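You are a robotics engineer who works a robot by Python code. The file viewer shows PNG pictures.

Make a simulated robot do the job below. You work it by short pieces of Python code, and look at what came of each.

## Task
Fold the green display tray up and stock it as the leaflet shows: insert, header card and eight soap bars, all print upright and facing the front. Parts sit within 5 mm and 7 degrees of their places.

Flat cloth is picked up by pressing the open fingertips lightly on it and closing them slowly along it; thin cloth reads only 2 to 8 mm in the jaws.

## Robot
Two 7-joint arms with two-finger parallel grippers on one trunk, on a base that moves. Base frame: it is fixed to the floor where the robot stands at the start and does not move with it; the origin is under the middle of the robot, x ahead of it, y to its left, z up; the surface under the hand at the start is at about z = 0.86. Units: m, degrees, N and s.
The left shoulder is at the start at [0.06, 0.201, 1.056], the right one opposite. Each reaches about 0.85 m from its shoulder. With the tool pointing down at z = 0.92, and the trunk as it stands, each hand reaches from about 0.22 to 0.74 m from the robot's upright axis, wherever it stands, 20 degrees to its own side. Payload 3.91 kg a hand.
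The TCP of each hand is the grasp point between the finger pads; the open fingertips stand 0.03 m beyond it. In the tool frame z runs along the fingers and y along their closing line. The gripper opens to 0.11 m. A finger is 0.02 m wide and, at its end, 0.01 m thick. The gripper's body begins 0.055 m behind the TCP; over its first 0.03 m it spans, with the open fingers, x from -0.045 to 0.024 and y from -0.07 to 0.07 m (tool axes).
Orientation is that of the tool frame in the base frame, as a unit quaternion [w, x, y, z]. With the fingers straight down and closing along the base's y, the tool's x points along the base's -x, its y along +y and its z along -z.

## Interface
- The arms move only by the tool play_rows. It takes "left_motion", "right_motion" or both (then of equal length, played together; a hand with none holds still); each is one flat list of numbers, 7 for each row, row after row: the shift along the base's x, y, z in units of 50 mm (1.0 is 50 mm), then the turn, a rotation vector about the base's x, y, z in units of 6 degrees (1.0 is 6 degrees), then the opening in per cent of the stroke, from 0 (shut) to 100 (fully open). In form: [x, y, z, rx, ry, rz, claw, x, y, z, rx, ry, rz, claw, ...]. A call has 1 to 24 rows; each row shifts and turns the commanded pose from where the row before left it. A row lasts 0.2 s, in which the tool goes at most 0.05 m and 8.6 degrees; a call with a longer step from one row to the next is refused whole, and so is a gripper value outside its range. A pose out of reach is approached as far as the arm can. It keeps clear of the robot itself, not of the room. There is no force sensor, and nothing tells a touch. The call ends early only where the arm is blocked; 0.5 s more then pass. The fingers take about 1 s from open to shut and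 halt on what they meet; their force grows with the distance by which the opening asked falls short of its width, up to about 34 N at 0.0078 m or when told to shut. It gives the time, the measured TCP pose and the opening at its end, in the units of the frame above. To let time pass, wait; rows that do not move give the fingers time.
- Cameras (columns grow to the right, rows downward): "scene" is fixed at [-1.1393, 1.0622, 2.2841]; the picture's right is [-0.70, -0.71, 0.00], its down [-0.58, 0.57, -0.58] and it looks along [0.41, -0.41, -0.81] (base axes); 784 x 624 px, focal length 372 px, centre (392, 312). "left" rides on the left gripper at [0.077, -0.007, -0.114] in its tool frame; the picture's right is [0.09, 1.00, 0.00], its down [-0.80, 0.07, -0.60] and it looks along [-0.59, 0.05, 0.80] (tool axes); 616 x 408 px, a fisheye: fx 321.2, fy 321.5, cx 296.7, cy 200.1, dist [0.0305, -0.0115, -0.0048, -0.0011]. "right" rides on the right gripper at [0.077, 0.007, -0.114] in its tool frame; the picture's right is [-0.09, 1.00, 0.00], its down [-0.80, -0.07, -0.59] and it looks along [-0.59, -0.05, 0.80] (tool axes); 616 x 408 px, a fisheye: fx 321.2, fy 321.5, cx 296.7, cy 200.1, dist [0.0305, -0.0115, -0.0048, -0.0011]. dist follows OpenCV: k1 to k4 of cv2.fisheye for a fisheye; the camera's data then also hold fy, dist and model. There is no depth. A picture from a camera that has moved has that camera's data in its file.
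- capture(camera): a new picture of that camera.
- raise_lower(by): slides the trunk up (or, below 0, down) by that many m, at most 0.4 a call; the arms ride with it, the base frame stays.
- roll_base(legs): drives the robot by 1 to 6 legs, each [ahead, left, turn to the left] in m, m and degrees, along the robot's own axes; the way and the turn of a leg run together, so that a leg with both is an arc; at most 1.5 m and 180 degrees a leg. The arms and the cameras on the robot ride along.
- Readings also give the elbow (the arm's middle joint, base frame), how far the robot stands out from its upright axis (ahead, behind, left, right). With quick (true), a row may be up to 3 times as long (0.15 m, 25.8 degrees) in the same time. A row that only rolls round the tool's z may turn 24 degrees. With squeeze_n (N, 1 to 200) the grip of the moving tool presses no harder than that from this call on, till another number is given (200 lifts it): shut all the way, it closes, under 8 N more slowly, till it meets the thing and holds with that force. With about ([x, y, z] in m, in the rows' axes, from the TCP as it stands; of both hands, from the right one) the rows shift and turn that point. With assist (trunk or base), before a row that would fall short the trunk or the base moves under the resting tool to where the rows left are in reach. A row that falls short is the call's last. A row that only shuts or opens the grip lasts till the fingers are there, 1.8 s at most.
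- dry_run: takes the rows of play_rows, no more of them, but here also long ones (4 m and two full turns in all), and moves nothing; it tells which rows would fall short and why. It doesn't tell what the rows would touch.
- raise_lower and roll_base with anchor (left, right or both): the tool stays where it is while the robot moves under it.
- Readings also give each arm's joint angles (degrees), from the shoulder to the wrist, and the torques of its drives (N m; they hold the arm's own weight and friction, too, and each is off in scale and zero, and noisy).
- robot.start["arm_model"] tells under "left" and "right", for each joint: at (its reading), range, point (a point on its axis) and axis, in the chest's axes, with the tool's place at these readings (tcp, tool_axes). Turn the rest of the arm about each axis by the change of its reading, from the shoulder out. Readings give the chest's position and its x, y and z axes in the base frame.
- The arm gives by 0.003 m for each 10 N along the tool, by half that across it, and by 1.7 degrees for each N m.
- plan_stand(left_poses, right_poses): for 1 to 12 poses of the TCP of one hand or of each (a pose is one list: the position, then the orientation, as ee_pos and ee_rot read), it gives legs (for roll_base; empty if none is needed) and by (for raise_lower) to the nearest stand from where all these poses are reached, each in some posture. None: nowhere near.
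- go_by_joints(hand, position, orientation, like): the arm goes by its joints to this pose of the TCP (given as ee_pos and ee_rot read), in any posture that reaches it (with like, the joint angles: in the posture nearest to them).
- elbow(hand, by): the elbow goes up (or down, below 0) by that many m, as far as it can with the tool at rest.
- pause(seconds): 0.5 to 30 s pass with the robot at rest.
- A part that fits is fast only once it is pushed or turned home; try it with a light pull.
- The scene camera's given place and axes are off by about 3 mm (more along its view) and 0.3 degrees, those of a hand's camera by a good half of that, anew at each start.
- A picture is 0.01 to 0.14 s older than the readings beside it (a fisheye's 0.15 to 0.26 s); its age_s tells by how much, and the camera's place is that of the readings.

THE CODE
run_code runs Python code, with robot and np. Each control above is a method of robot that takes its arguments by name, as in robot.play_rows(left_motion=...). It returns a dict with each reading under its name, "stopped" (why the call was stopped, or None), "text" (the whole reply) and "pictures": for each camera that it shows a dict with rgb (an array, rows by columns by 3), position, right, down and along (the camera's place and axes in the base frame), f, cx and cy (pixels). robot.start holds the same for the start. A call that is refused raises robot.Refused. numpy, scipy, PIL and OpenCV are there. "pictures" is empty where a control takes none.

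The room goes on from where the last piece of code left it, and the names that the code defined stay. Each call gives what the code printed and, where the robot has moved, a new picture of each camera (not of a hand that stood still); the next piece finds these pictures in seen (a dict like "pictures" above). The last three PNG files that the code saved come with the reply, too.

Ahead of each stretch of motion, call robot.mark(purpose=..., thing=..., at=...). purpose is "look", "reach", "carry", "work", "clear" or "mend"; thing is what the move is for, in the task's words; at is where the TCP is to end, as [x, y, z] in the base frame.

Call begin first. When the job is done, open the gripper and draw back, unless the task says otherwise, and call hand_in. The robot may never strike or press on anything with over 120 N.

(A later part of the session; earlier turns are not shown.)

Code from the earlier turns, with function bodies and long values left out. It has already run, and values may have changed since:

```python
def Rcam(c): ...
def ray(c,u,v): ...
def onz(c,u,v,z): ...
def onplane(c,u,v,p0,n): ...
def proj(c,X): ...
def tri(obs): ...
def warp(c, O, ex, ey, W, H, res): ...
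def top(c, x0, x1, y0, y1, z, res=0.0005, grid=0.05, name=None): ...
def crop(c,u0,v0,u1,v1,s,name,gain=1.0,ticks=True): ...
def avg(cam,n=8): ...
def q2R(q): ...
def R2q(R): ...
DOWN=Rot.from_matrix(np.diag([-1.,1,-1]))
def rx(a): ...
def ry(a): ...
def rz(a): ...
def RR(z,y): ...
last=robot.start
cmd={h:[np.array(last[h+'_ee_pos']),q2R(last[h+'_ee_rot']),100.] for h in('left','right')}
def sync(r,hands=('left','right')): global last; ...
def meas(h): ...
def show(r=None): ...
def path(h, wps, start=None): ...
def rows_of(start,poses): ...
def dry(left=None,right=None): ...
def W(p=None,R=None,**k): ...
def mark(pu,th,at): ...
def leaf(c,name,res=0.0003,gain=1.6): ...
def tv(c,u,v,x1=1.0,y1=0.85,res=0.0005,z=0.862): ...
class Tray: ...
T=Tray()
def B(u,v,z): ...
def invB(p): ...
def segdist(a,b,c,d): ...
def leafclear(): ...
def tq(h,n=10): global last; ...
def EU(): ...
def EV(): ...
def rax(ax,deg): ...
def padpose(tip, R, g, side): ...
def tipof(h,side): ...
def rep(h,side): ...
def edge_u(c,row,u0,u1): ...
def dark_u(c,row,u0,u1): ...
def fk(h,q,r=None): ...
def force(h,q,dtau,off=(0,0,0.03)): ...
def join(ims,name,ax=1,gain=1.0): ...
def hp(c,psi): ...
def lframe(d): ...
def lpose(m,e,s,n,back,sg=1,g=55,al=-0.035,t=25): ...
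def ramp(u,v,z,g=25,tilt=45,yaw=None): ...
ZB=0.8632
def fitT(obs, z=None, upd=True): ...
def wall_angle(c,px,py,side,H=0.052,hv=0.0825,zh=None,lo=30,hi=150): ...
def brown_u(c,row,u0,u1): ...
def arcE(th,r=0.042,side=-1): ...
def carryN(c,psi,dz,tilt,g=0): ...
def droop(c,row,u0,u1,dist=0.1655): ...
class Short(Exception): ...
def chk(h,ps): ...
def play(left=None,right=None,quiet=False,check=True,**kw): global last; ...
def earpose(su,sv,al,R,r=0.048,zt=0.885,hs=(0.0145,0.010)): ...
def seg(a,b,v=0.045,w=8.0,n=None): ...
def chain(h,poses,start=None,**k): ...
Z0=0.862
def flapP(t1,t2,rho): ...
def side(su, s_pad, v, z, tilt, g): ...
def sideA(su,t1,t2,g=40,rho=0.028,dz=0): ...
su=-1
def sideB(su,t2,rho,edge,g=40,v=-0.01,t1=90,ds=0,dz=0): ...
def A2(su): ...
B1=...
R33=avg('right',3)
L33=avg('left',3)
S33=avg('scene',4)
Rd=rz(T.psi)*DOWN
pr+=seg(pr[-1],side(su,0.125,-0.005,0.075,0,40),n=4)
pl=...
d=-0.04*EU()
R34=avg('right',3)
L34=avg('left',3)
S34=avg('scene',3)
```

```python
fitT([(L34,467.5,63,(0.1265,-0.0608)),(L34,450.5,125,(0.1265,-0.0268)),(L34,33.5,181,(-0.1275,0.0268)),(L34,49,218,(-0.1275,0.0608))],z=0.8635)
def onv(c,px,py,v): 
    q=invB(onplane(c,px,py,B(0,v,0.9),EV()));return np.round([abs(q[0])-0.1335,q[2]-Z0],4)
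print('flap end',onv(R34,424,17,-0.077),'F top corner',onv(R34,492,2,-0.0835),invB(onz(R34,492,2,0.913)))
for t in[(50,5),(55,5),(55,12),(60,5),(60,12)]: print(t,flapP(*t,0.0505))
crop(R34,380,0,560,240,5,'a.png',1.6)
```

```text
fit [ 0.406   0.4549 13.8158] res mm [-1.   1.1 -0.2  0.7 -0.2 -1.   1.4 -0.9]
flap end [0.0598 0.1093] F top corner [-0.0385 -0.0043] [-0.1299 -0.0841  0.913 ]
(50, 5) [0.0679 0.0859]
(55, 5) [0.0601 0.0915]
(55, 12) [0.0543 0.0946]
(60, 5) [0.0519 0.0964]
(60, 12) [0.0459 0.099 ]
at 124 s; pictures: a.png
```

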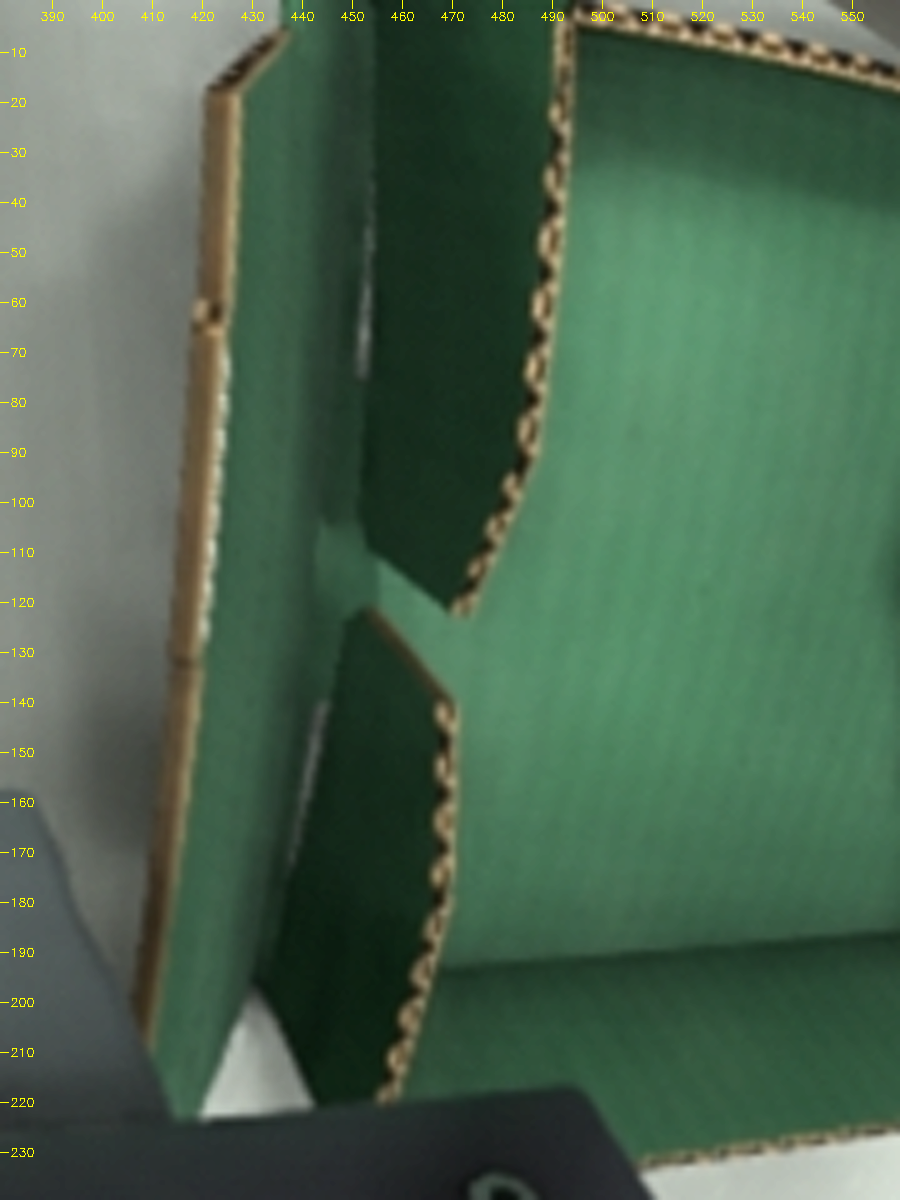

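```python
def sideE(su,t1,t2,g=40,v=-0.003):
    P=flapP(t1,t2,0.0505); return side(su,P[0]+0.0102,v,P[1]-0.012,0,g)
def A3(su,v=-0.003): return [sideE(su,55,10,v=v),sideE(su,62,18,v=v),sideE(su,68,22,v=v)]+[sideB(su,t2,0.0385,'back',t1=t1,v=v) for t1,t2 in[(77,24),(86,26),(91,32),(91,45),(91,60),(91,75),(91,90)]]
ps=A3(su)
mark('work','right inner flap of the tray',ps[-1][0])
r=play(right=chain('right',ps,v=0.02))
R35=avg('right',2);L35=avg('left',2)
join([crop(L35,0,0,616,300,2,'a.png',1.6),crop(R35,0,0,616,300,2,'a.png',1.4)],'a.png',0)
```

```text
t 127.1 stopped None
left [0.3937 0.5019 0.8922] err mm [0.4 1.2 6.2] deg [ 0.  -0.3 -0.1] w 0.0937 
   q [-2.6, 63.1, 31.4, 68.4, 129.3, -70.3, -121.3] elbow [0.181, 0.7078, 1.2007] tq [-5.44, -7.92, 2.43, -0.91, 0.66, 0.96, 0.0]
right [0.4324 0.3374 0.9508] err mm [ 0.6 -0.2  1.1] deg [ 0.  -0.2 -0.1] w 0.0436 
   q [3.2, 56.2, 28.4, 60.8, -44.0, 77.1, 15.5] elbow [0.1626, 0.1877, 1.2269] tq [-6.41, -16.73, 4.13, -3.5, 0.49, -0.22, 0.07]
at 127 s; pictures: scene, right, a.png
```

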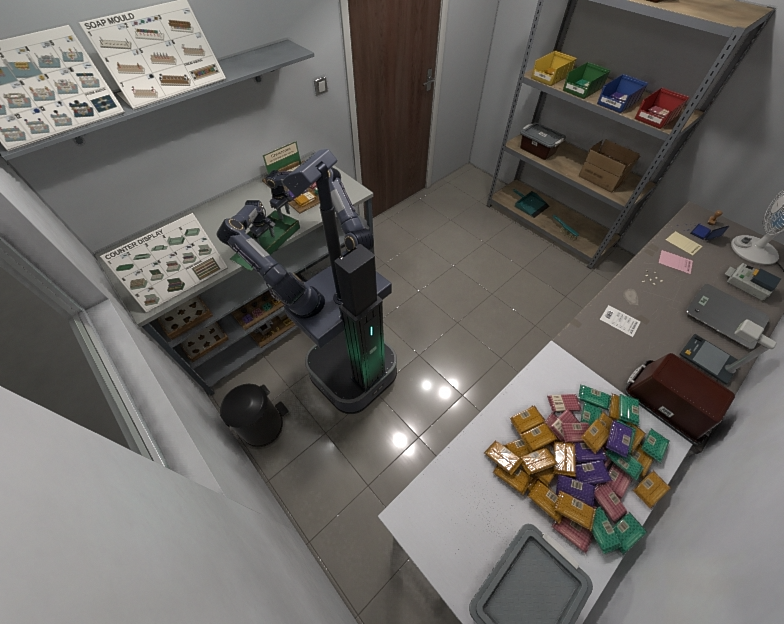

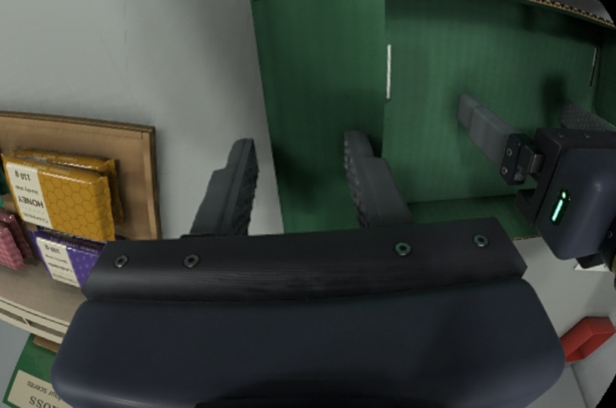

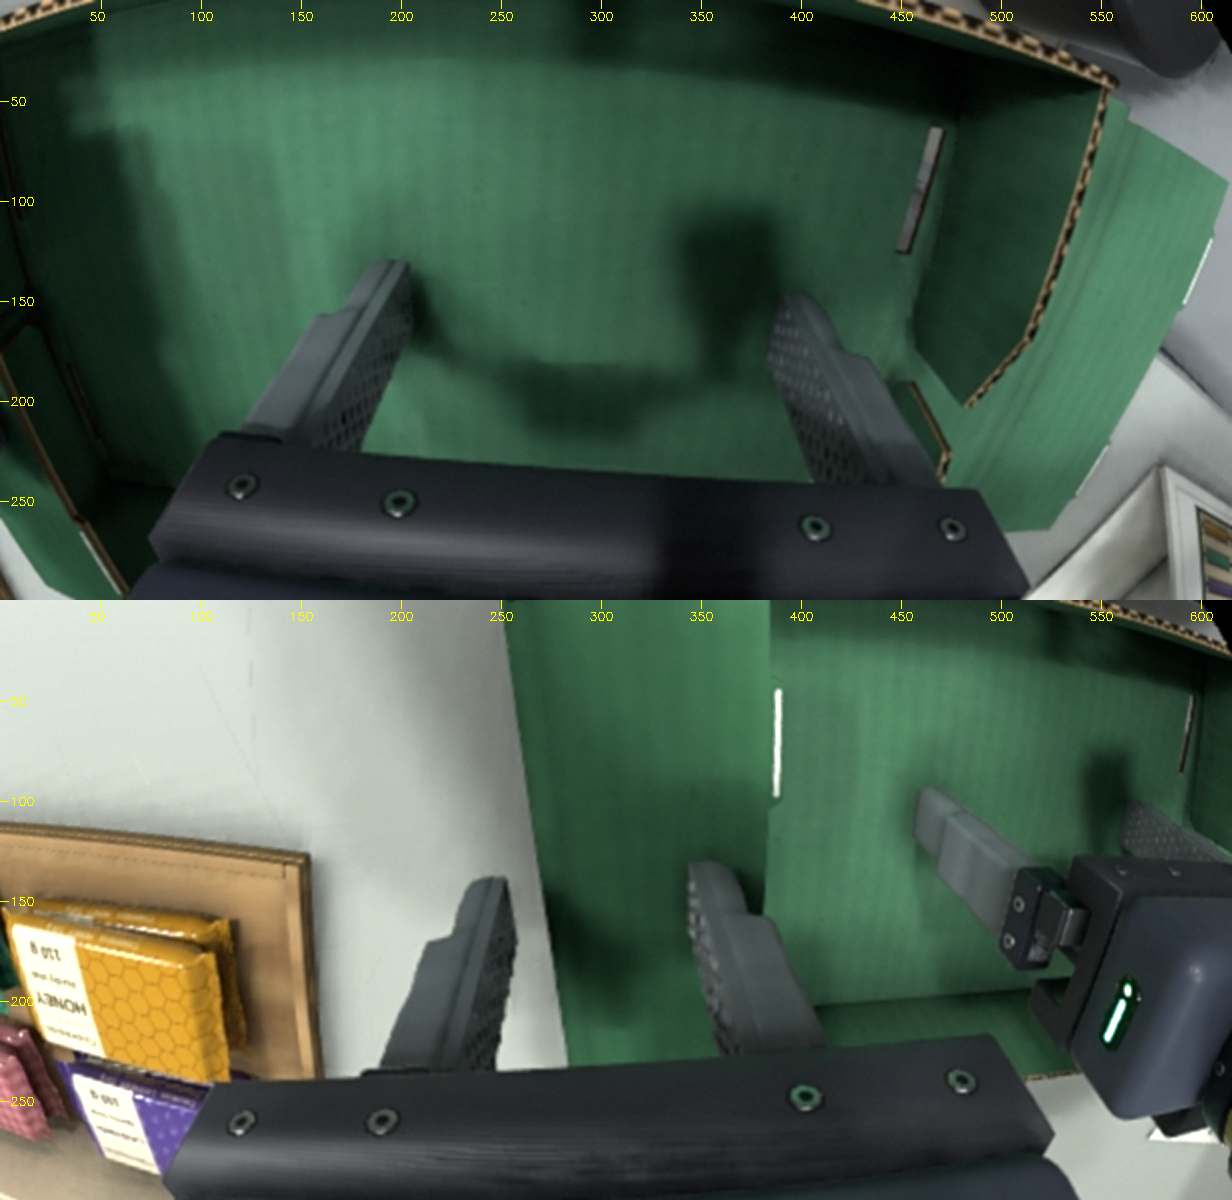

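```python
def sideC(su,t2,g,rho=0.031,v=-0.003):
    P=flapP(90,t2,rho); return side(su,P[0],v,P[1]-0.001,0,g)
def B2(su,v=-0.003): return [sideC(su,102,40,v=v),sideC(su,114,40,v=v),sideC(su,126,35,v=v),sideC(su,137,29,v=v),sideC(su,147,25,v=v),sideC(su,147,25,v=v)]
mark('work','right inner flap of the tray',B2(su)[-1][0])
r=play(right=B2(su))
R36=avg('right',2);L36=avg('left',2)
join([crop(L36,0,0,616,300,2,'a.png',1.8),crop(R36,0,0,616,300,2,'a.png',1.5)],'a.png',0)
```

```text
t 128.4 stopped None
left [0.3937 0.5018 0.8922] err mm [0.4 1.1 6.2] deg [ 0.1 -0.5 -0.1] w 0.0937 
   q [-2.6, 63.1, 31.4, 68.3, 129.3, -70.4, -121.3] elbow [0.181, 0.7078, 1.2007] tq [-5.53, -8.19, 2.36, -0.67, 0.71, 0.85, -0.02]
right [0.4329 0.3336 0.923 ] err mm [ 0.5 -1.7  3.2] deg [-0.2 -0.4 -0.1] w 0.0273 
   q [4.0, 58.1, 27.1, 62.1, -44.9, 73.6, 15.9] elbow [0.1719, 0.1857, 1.2134] tq [-5.94, -13.43, 2.88, -1.56, 0.59, -0.21, 0.11]
at 129 s; pictures: scene, right, a.png
```

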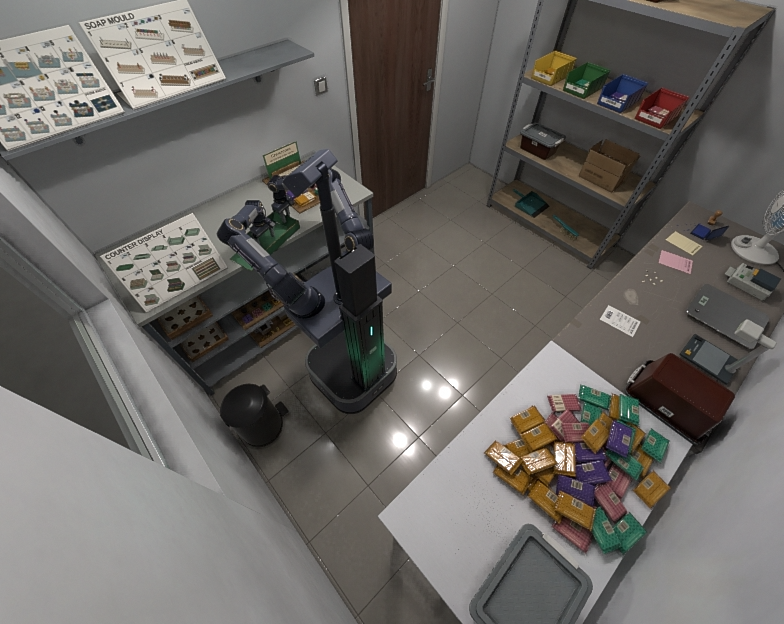

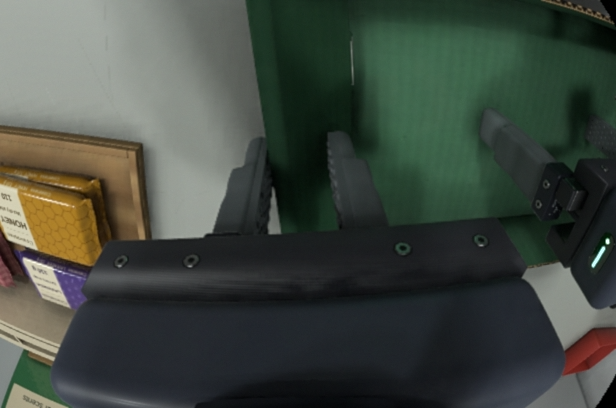

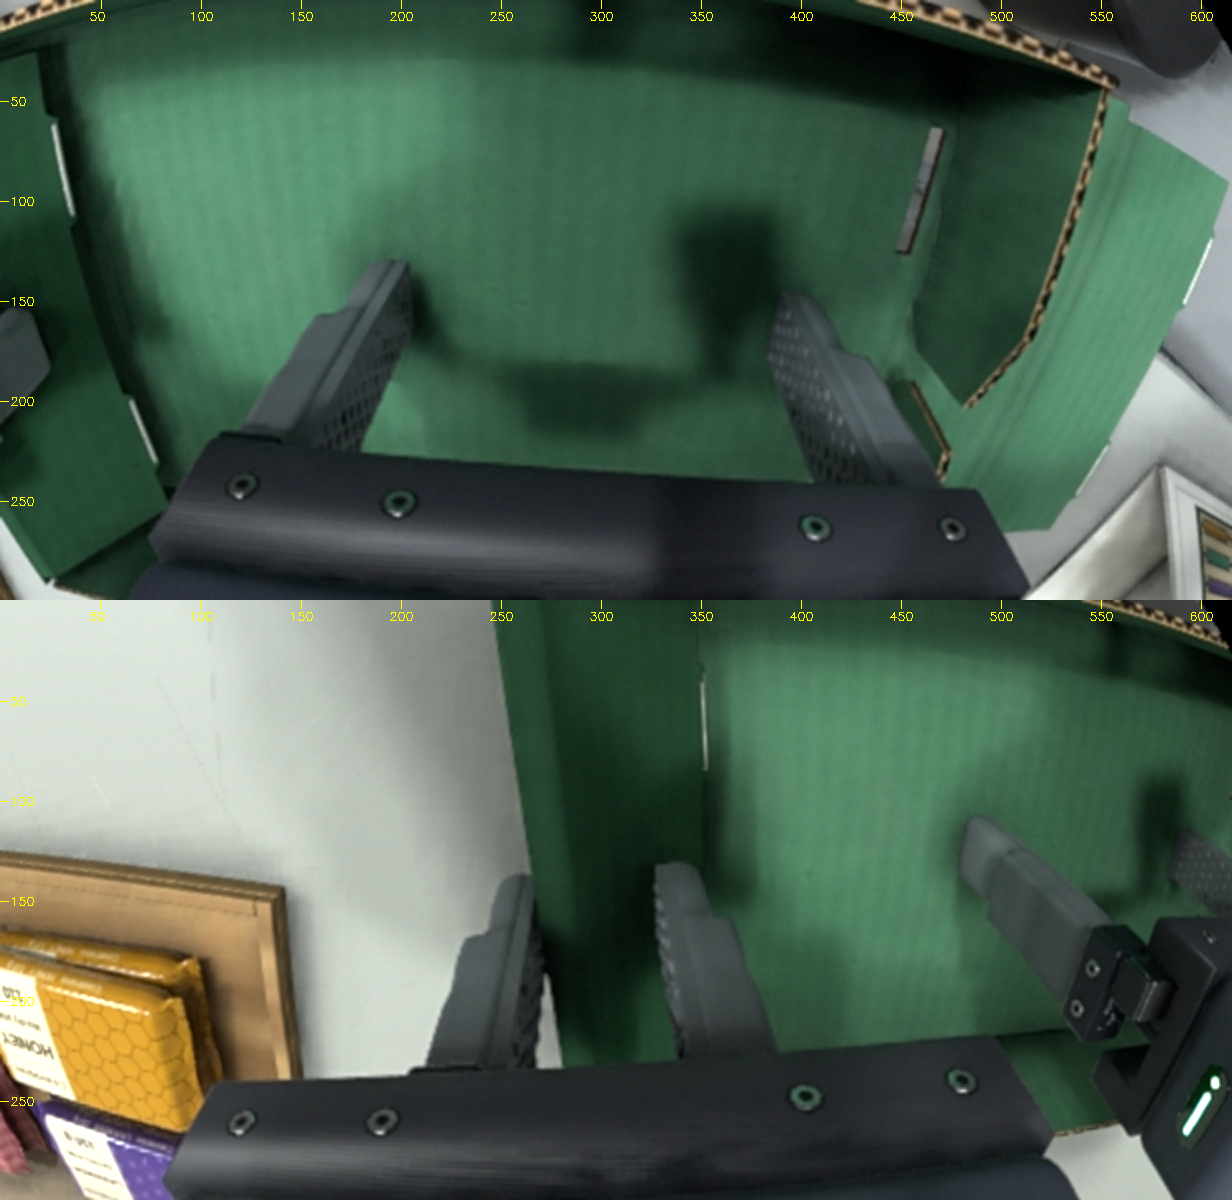

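```python
def sideD(su,sc,z,g,v=-0.003): return side(su,sc-g*0.00055,v,z,0,g)
def B3(su,v=-0.003): return [sideD(su,-0.0105,0.025,19,v),sideD(su,-0.008,0.022,13,v),sideD(su,-0.006,0.020,6,v),sideD(su,-0.0042,0.019,0,v),sideD(su,-0.0035,0.019,0,v),sideD(su,-0.0035,0.019,0,v),sideD(su,-0.0035,0.019,0,v)]
mark('work','right inner flap of the tray',B3(su)[-1][0])
r=play(right=B3(su))
R37=avg('right',2);L37=avg('left',2)
join([crop(L37,0,0,616,300,2,'a.png',1.8),crop(R37,0,0,616,300,2,'a.png',1.5)],'a.png',0)
```

```text
t 130.0 stopped None
left [0.3937 0.5018 0.8922] err mm [0.4 1.1 6.2] deg [ 0.1 -0.5 -0.1] w 0.0937 
   q [-2.7, 63.3, 31.3, 68.0, 129.3, -70.4, -121.4] elbow [0.1816, 0.7081, 1.2] tq [-5.04, -8.35, 2.37, -0.47, 0.84, 0.63, -0.01]
right [0.4357 0.3274 0.9211] err mm [ 1.5 -0.5 10.1] deg [ 0.7 -0.4 -0.1] w 0.0166 
   q [5.0, 58.3, 27.4, 61.4, -44.3, 73.5, 14.5] elbow [0.1715, 0.1799, 1.2102] tq [-3.0, -6.2, 0.11, 0.21, 0.12, -0.4, 0.06]
at 130 s; pictures: scene, right, a.png
```

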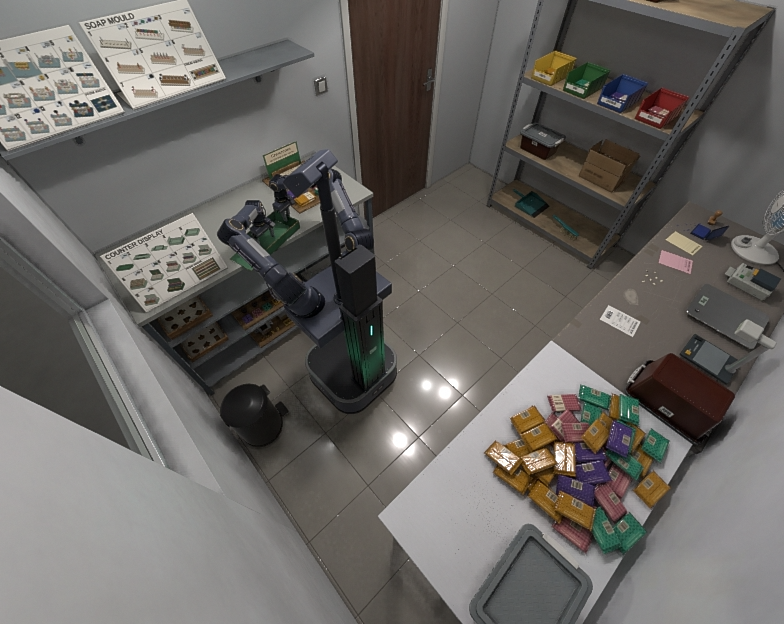

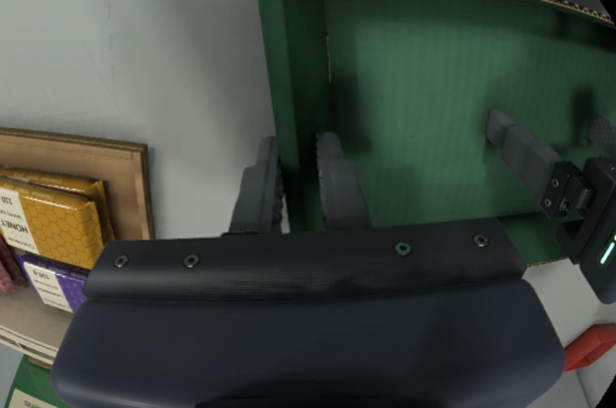

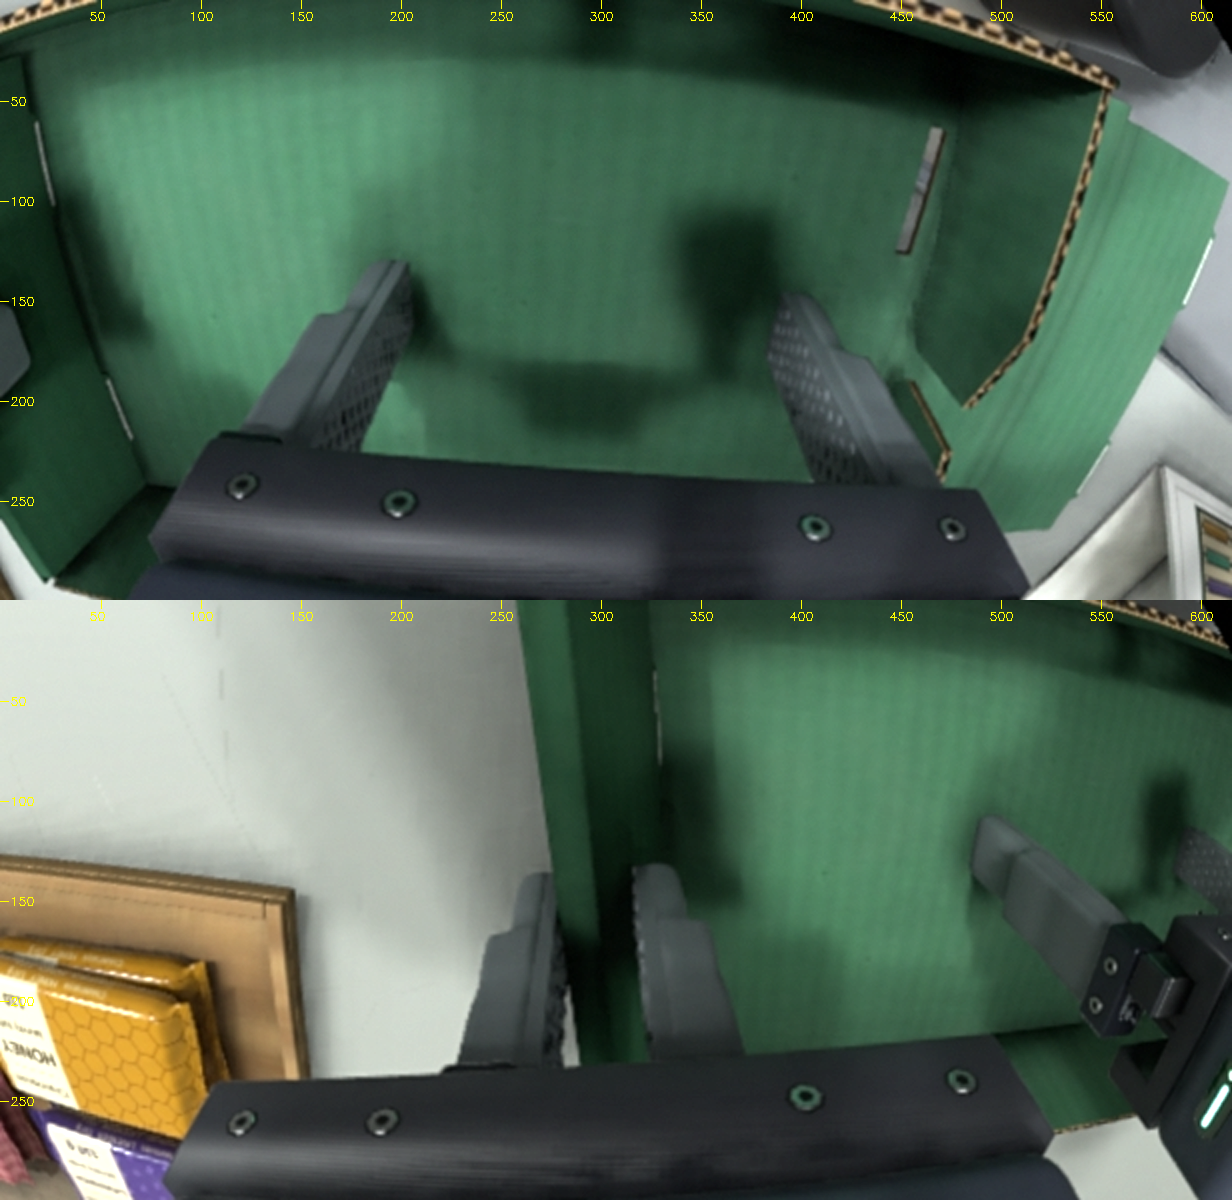

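```python
ps=[sideD(su,-0.0045,0.026,0),sideD(su,-0.0045,0.031,0),sideD(su,-0.0045,0.031,0),sideD(su,-0.0045,0.031,0)]
r=play(right=ps)
R38=avg('right',2);L38=avg('left',2)
join([crop(L38,0,0,200,300,3,'a.png',1.8),crop(R38,200,0,420,240,3,'a.png',1.5)],'a.png',1)
```

```text
t 130.9 stopped None
left [0.3937 0.5018 0.8922] err mm [0.4 1.1 6.2] deg [ 0.  -0.3 -0.1] w 0.0937 
   q [-2.6, 63.1, 31.4, 68.4, 129.4, -70.4, -121.3] elbow [0.18, 0.709, 1.2018] tq [-5.46, -8.7, 2.53, -0.56, 0.68, 1.21, 0.04]
right [0.4358 0.3273 0.9212] err mm [ 1.9 -1.6 -1.8] deg [ 0.8 -0.1 -0. ] w 0.0166 
   q [5.0, 57.9, 27.3, 61.9, -44.0, 73.3, 14.6] elbow [0.1695, 0.1838, 1.215] tq [-7.84, -18.5, 4.81, -4.2, 0.4, -0.1, 0.13]
at 131 s; pictures: scene, a.png
```

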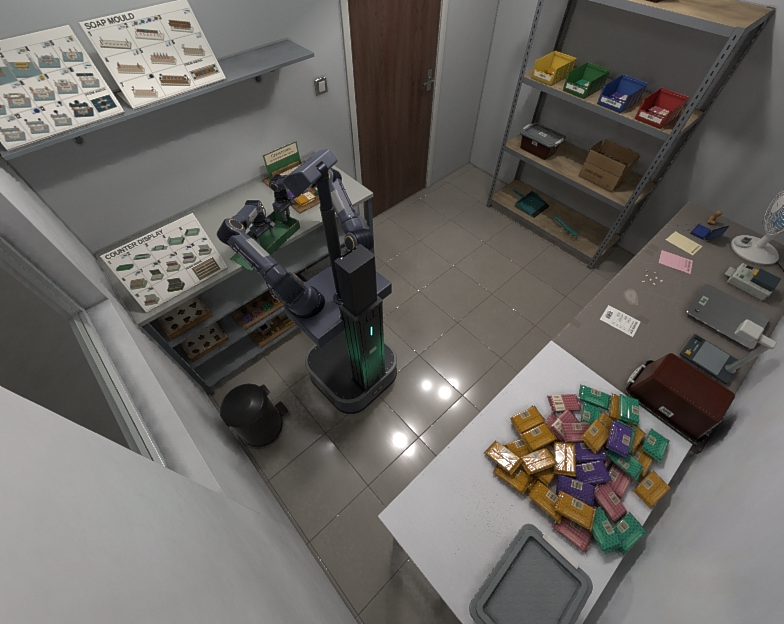

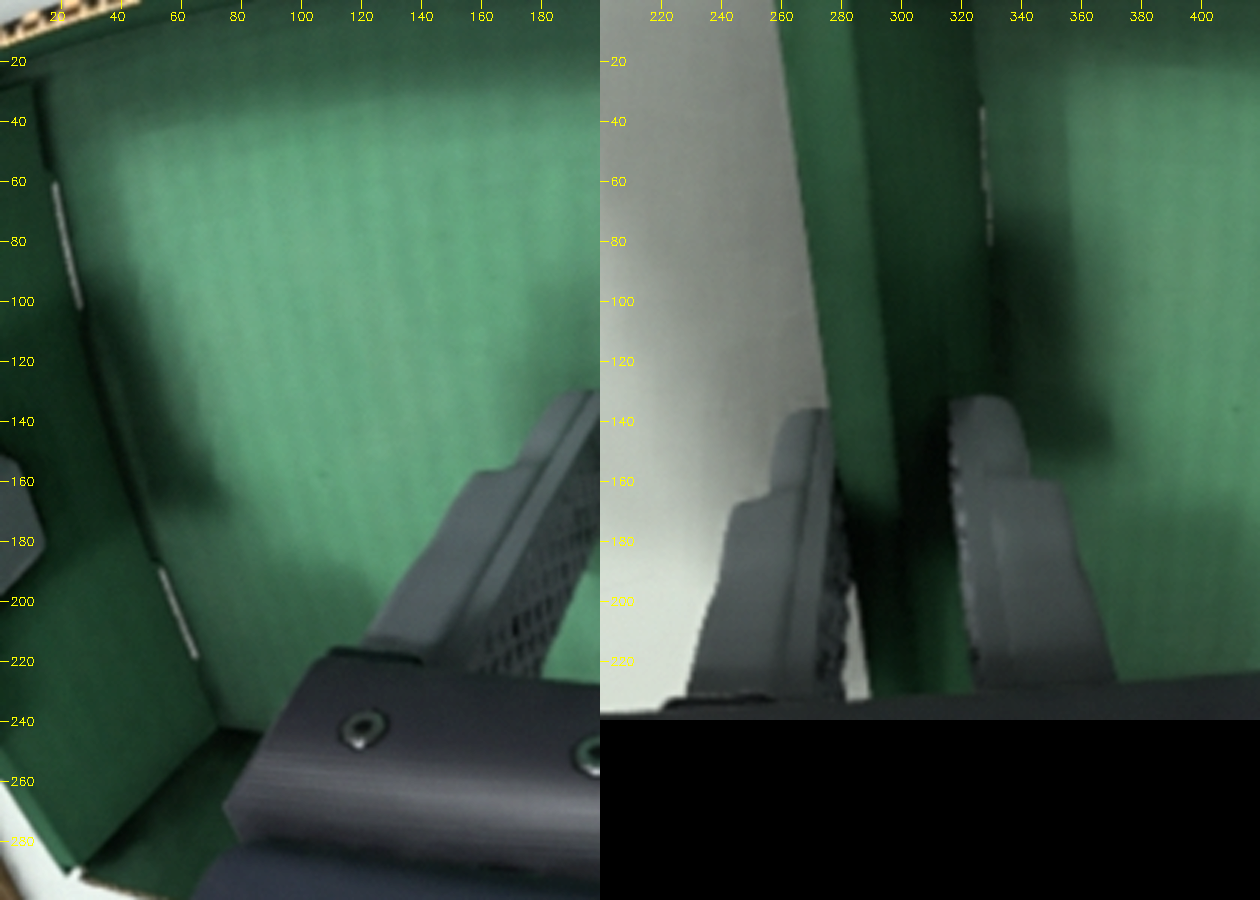

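```python
ps=[sideD(su,-0.0045,0.030,30),sideD(su,-0.009,0.030,30),sideD(su,-0.0135,0.029,30),sideD(su,-0.0135,0.022,30),sideD(su,-0.0135,0.014,30),sideD(su,-0.0135,0.007,30),sideD(su,-0.0135,0.002,30)]
mark('mend','right inner flap of the tray',ps[-1][0])
r=play(right=ps)
R39=avg('right',2);L39=avg('left',2)
join([crop(L39,0,0,200,300,3,'a.png',1.8),crop(R39,200,0,420,240,3,'a.png',1.5)],'a.png',1)
```

```text
t 132.8 stopped None
left [0.3937 0.5017 0.8922] err mm [0.4 1.  6.2] deg [ 0.  -0.3 -0.1] w 0.0937 
   q [-2.6, 63.2, 31.3, 68.4, 129.3, -70.2, -121.2] elbow [0.1813, 0.7071, 1.205] tq [-5.33, -8.46, 2.35, -0.84, 0.7, 0.97, -0.02]
right [0.4336 0.337  0.8944] err mm [ 1.8 -0.6  0.4] deg [-0.3 -0.3 -0. ] w 0.0335 
   q [4.9, 60.7, 27.3, 63.1, -46.9, 70.9, 17.2] elbow [0.1789, 0.1879, 1.201] tq [-6.93, -15.68, 4.26, -2.15, 0.84, -0.19, 0.08]
at 133 s; pictures: scene, right, a.png
```

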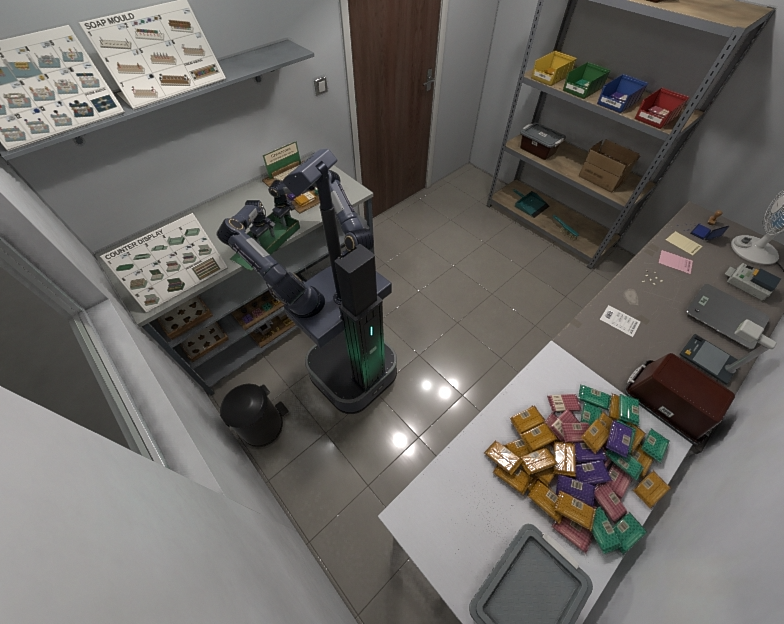

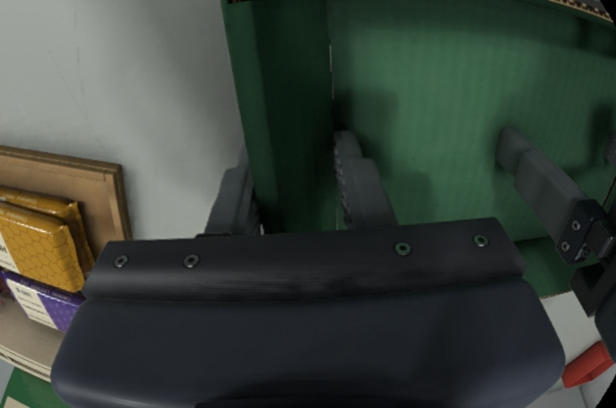

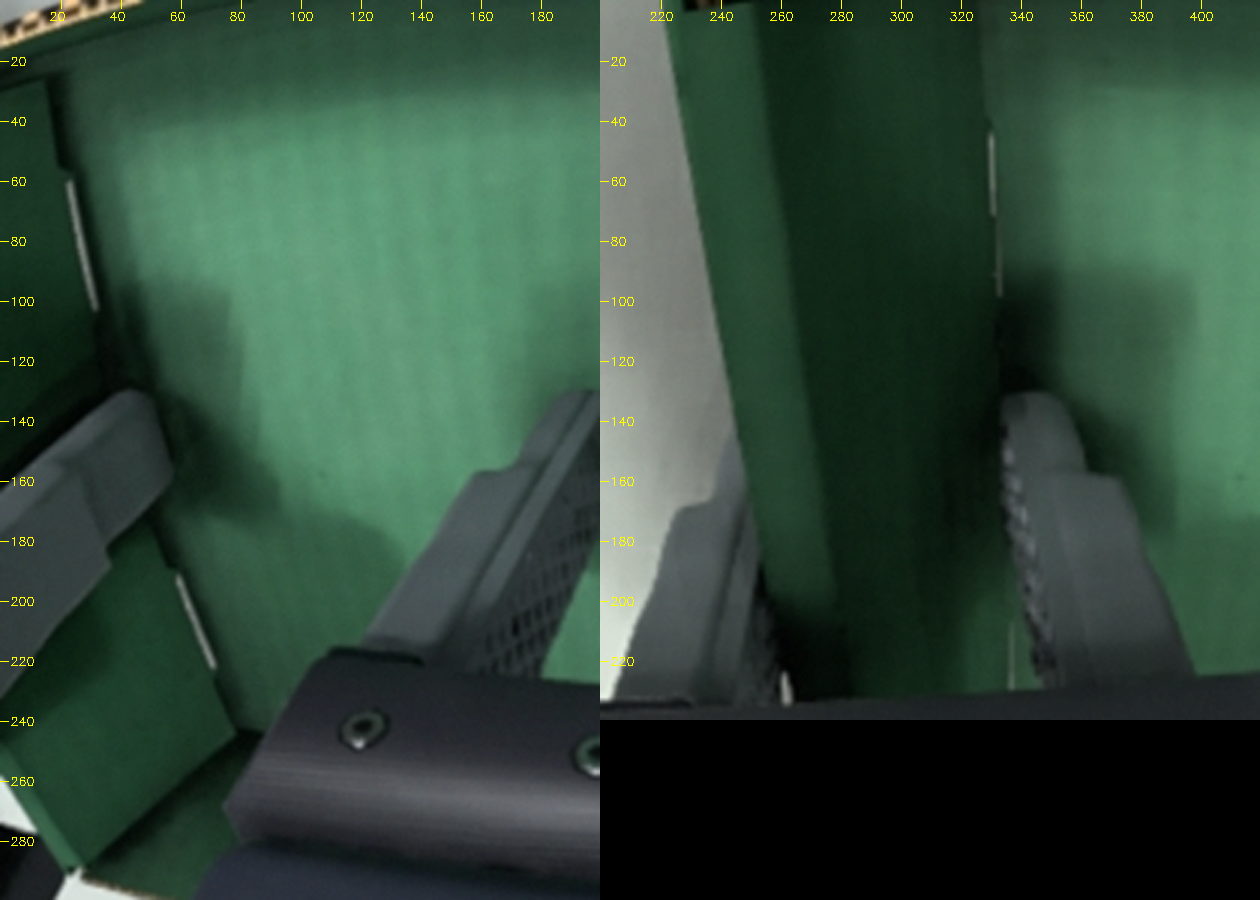

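```python
ps=[sideD(su,-0.0135,0.003,22),sideD(su,-0.012,0.003,14),sideD(su,-0.009,0.003,6),sideD(su,-0.006,0.003,0),sideD(su,-0.004,0.003,0),sideD(su,-0.0035,0.003,0),sideD(su,-0.0035,0.003,0),sideD(su,-0.0035,0.003,0)]
mark('work','right inner flap of the tray',ps[-1][0])
r=play(right=ps)
R40=avg('right',2);L40=avg('left',2)
join([crop(L40,0,0,200,300,3,'a.png',1.8),crop(R40,200,0,420,240,3,'a.png',1.5)],'a.png',1)
```

```text
t 135.4 stopped None
left [0.3936 0.5018 0.8922] err mm [0.3 1.1 6.2] deg [ 0.  -0.3 -0.1] w 0.0937 
   q [-2.6, 63.1, 31.3, 68.5, 129.3, -70.2, -121.3] elbow [0.1813, 0.7071, 1.205] tq [-5.51, -8.46, 2.61, -0.97, 0.72, 1.15, 0.01]
right [0.4364 0.3245 0.8951] err mm [ 2.2 -3.4  0.1] deg [-0.2 -0.3  0.1] w 0.0087 
   q [6.0, 60.4, 27.2, 62.7, -46.7, 71.0, 15.6] elbow [0.1769, 0.1796, 1.2027] tq [-7.35, -17.63, 5.12, -1.92, 0.87, -0.76, 0.15]
at 135 s; pictures: scene, right, a.png
```

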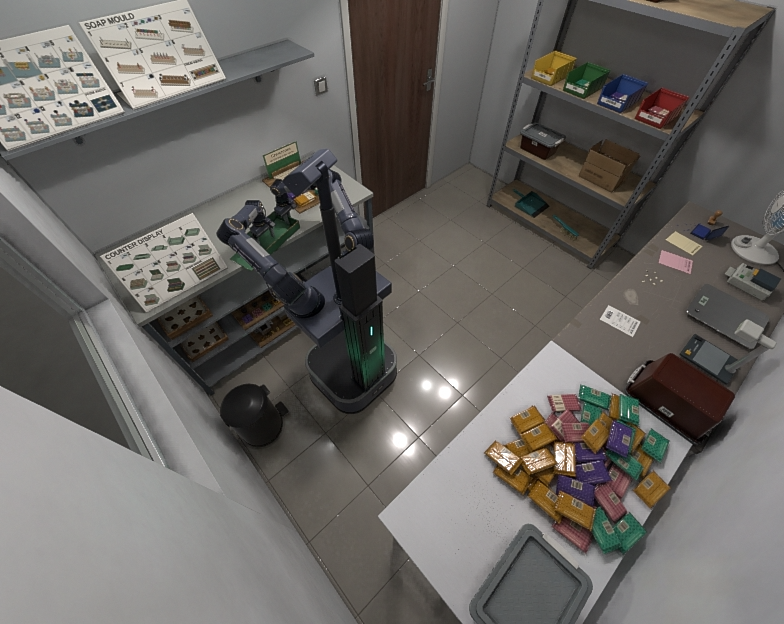

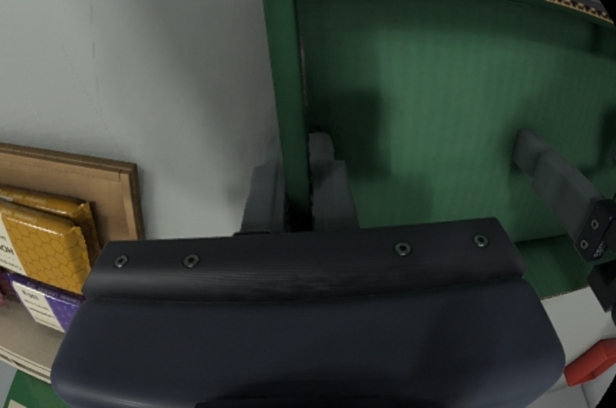

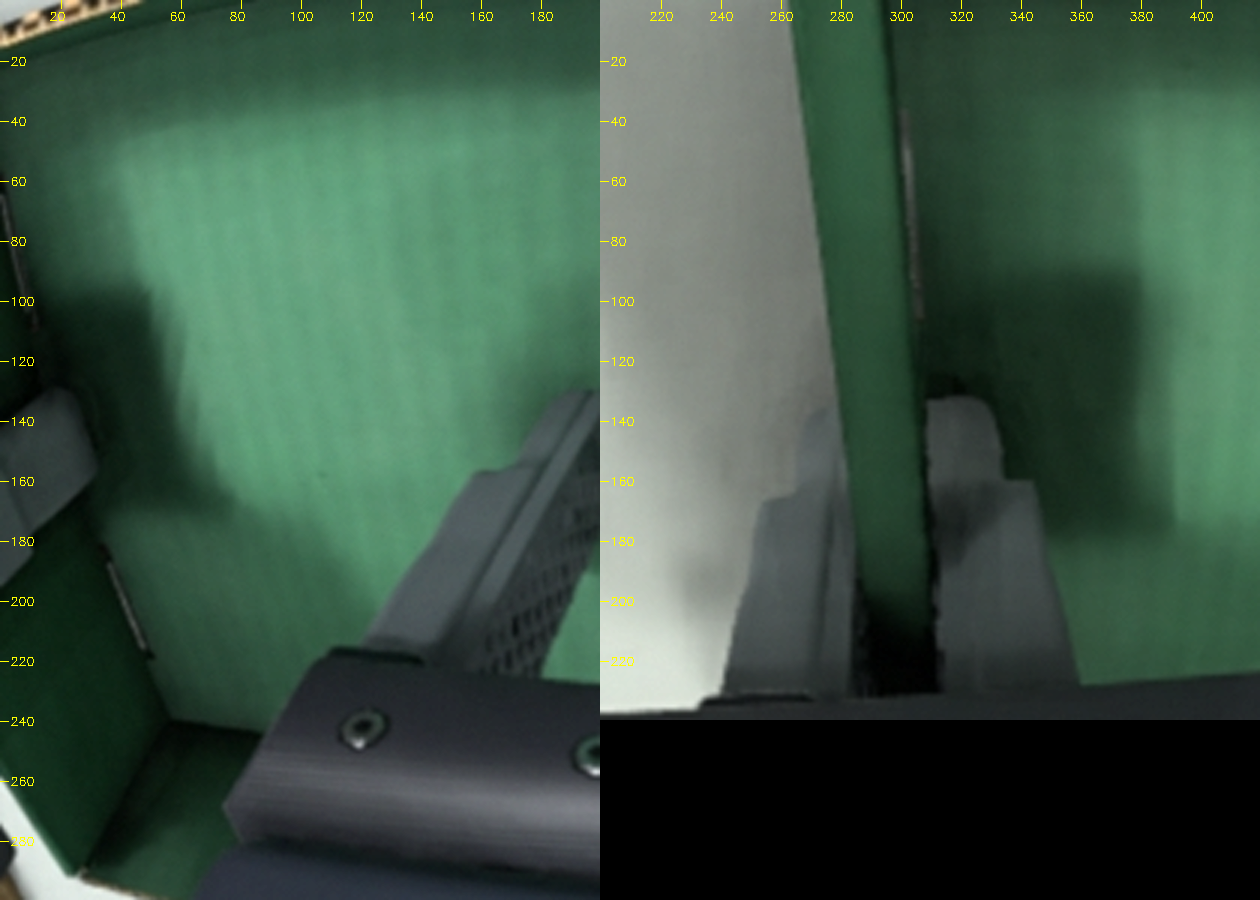

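```python
ps=[sideD(su,-0.002,0.001,5),sideD(su,-0.002,0.001,5),sideD(su,-0.002,0.002,9),sideD(su,-0.003,0.003,14),sideD(su,-0.005,0.004,24),sideD(su,-0.005,0.004,24)]
mark('clear','right inner flap of the tray',ps[-1][0])
r=play(right=ps)
R41=avg('right',2);L41=avg('left',2)
join([crop(L41,0,0,200,300,3,'a.png',1.8),crop(R41,200,0,420,240,3,'a.png',1.5)],'a.png',1)
```

```text
t 137.2 stopped None
left [0.3936 0.5018 0.8922] err mm [0.3 1.1 6.2] deg [ 0.  -0.3 -0.1] w 0.0937 
   q [-2.6, 63.2, 31.3, 68.4, 129.3, -70.2, -121.3] elbow [0.1813, 0.7071, 1.205] tq [-5.21, -8.13, 2.46, -0.94, 0.62, 0.95, -0.01]
right [0.4343 0.3291 0.895 ] err mm [ 0.5 -0.3 -1. ] deg [ 0.  -0.1 -0. ] w 0.0264 
   q [5.6, 60.3, 27.1, 62.9, -46.3, 71.0, 16.1] elbow [0.1736, 0.1817, 1.2038] tq [-6.04, -19.14, 3.69, -4.25, 0.03, 0.08, 0.02]
at 137 s; pictures: scene, right, a.png
```

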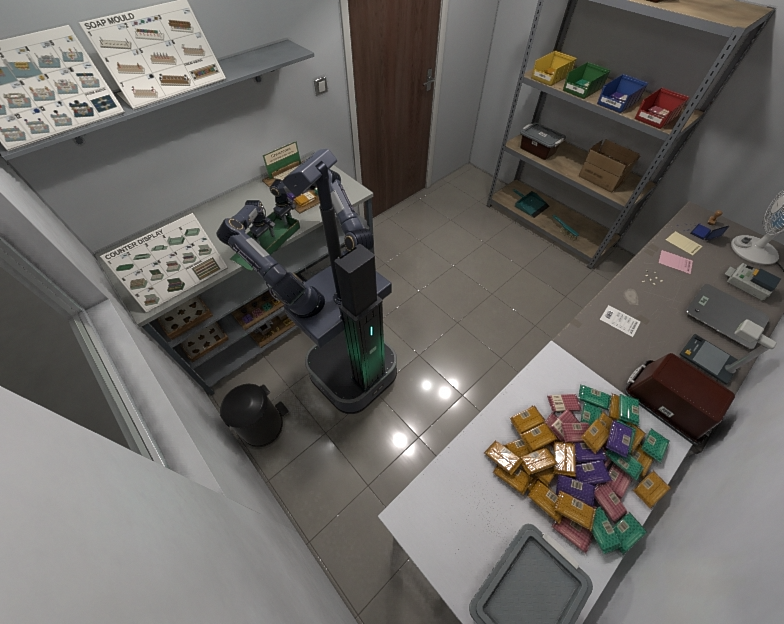

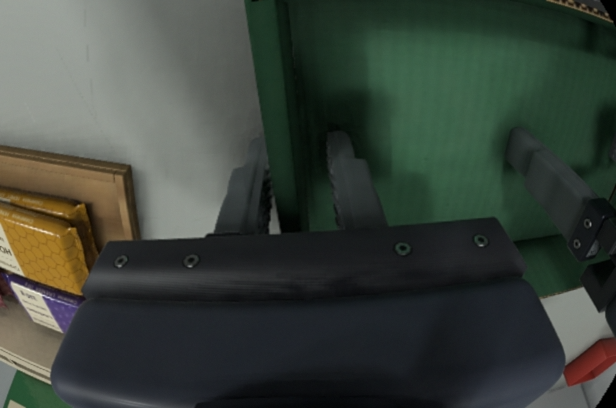

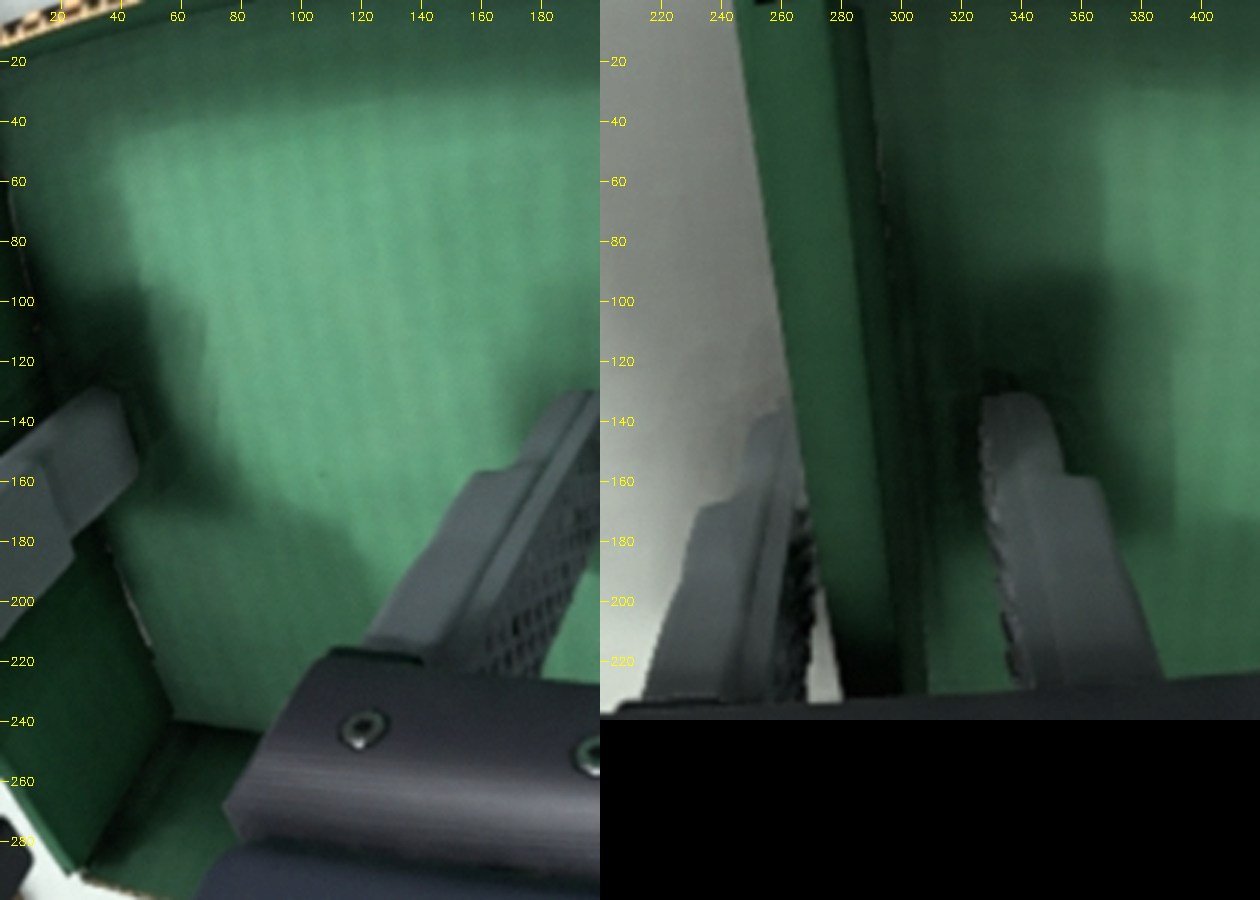

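```python
su=1;Rd=rz(T.psi)*DOWN
a0=[B(0.058,0,0.958),Rd,70];a1=[B(0.16,-0.05,0.962),rz(T.psi)*ry(-10)*DOWN,50]
a=side(su,0.085,-0.108,0.03,28,40);b=side(su,0.10,-0.105,-0.022,45,40);c=sideA(su,0,0,dz=-0.005)
pl=chain('left',[a0,a1,a,b])+seg(b,c,n=2)
pr=[cmd['right']]+path('right',[W(B(-0.128,-0.003,0.958),Rd,n=3),W(B(-0.06,0,0.958),g=75,n=3),W(B(-0.05,0,0.94),g=85,n=1),W(B(-0.05,0,0.903),n=2),W(B(-0.05,0,0.8855),n=2)])
print(len(pl),len(pr))
mark('reach','left side wall of the tray',c[0])
r=play(pl,pr)
R42=avg('right',3);L42=avg('left',2)
join([crop(L42,0,0,616,300,2,'a.png',1.6),crop(R42,0,0,616,300,2,'a.png',1.5)],'a.png',0)
```

```text
13 12
t 140.2 stopped None
left [0.2615 0.6844 0.8507] err mm [ 0.6  0.6 -0. ] deg [ 0.1 -0.1  0. ] w 0.044 
   q [14.4, 43.9, 15.2, 135.8, 33.5, -56.9, -36.8] elbow [0.1075, 0.8057, 1.2646] tq [-3.22, -11.37, 2.01, -0.65, -0.39, -0.51, -0.06]
right [0.4184 0.4064 0.8938] err mm [0.4 0.1 8.3] deg [ 0.  -0.2 -0. ] w 0.094 
   q [-2.2, 63.2, 26.4, 63.2, -46.0, 70.3, 24.2] elbow [0.1848, 0.2246, 1.2029] tq [-3.17, -10.08, 0.34, -1.56, -0.18, -0.16, 0.04]
at 140 s; pictures: scene, right, left, a.png
```

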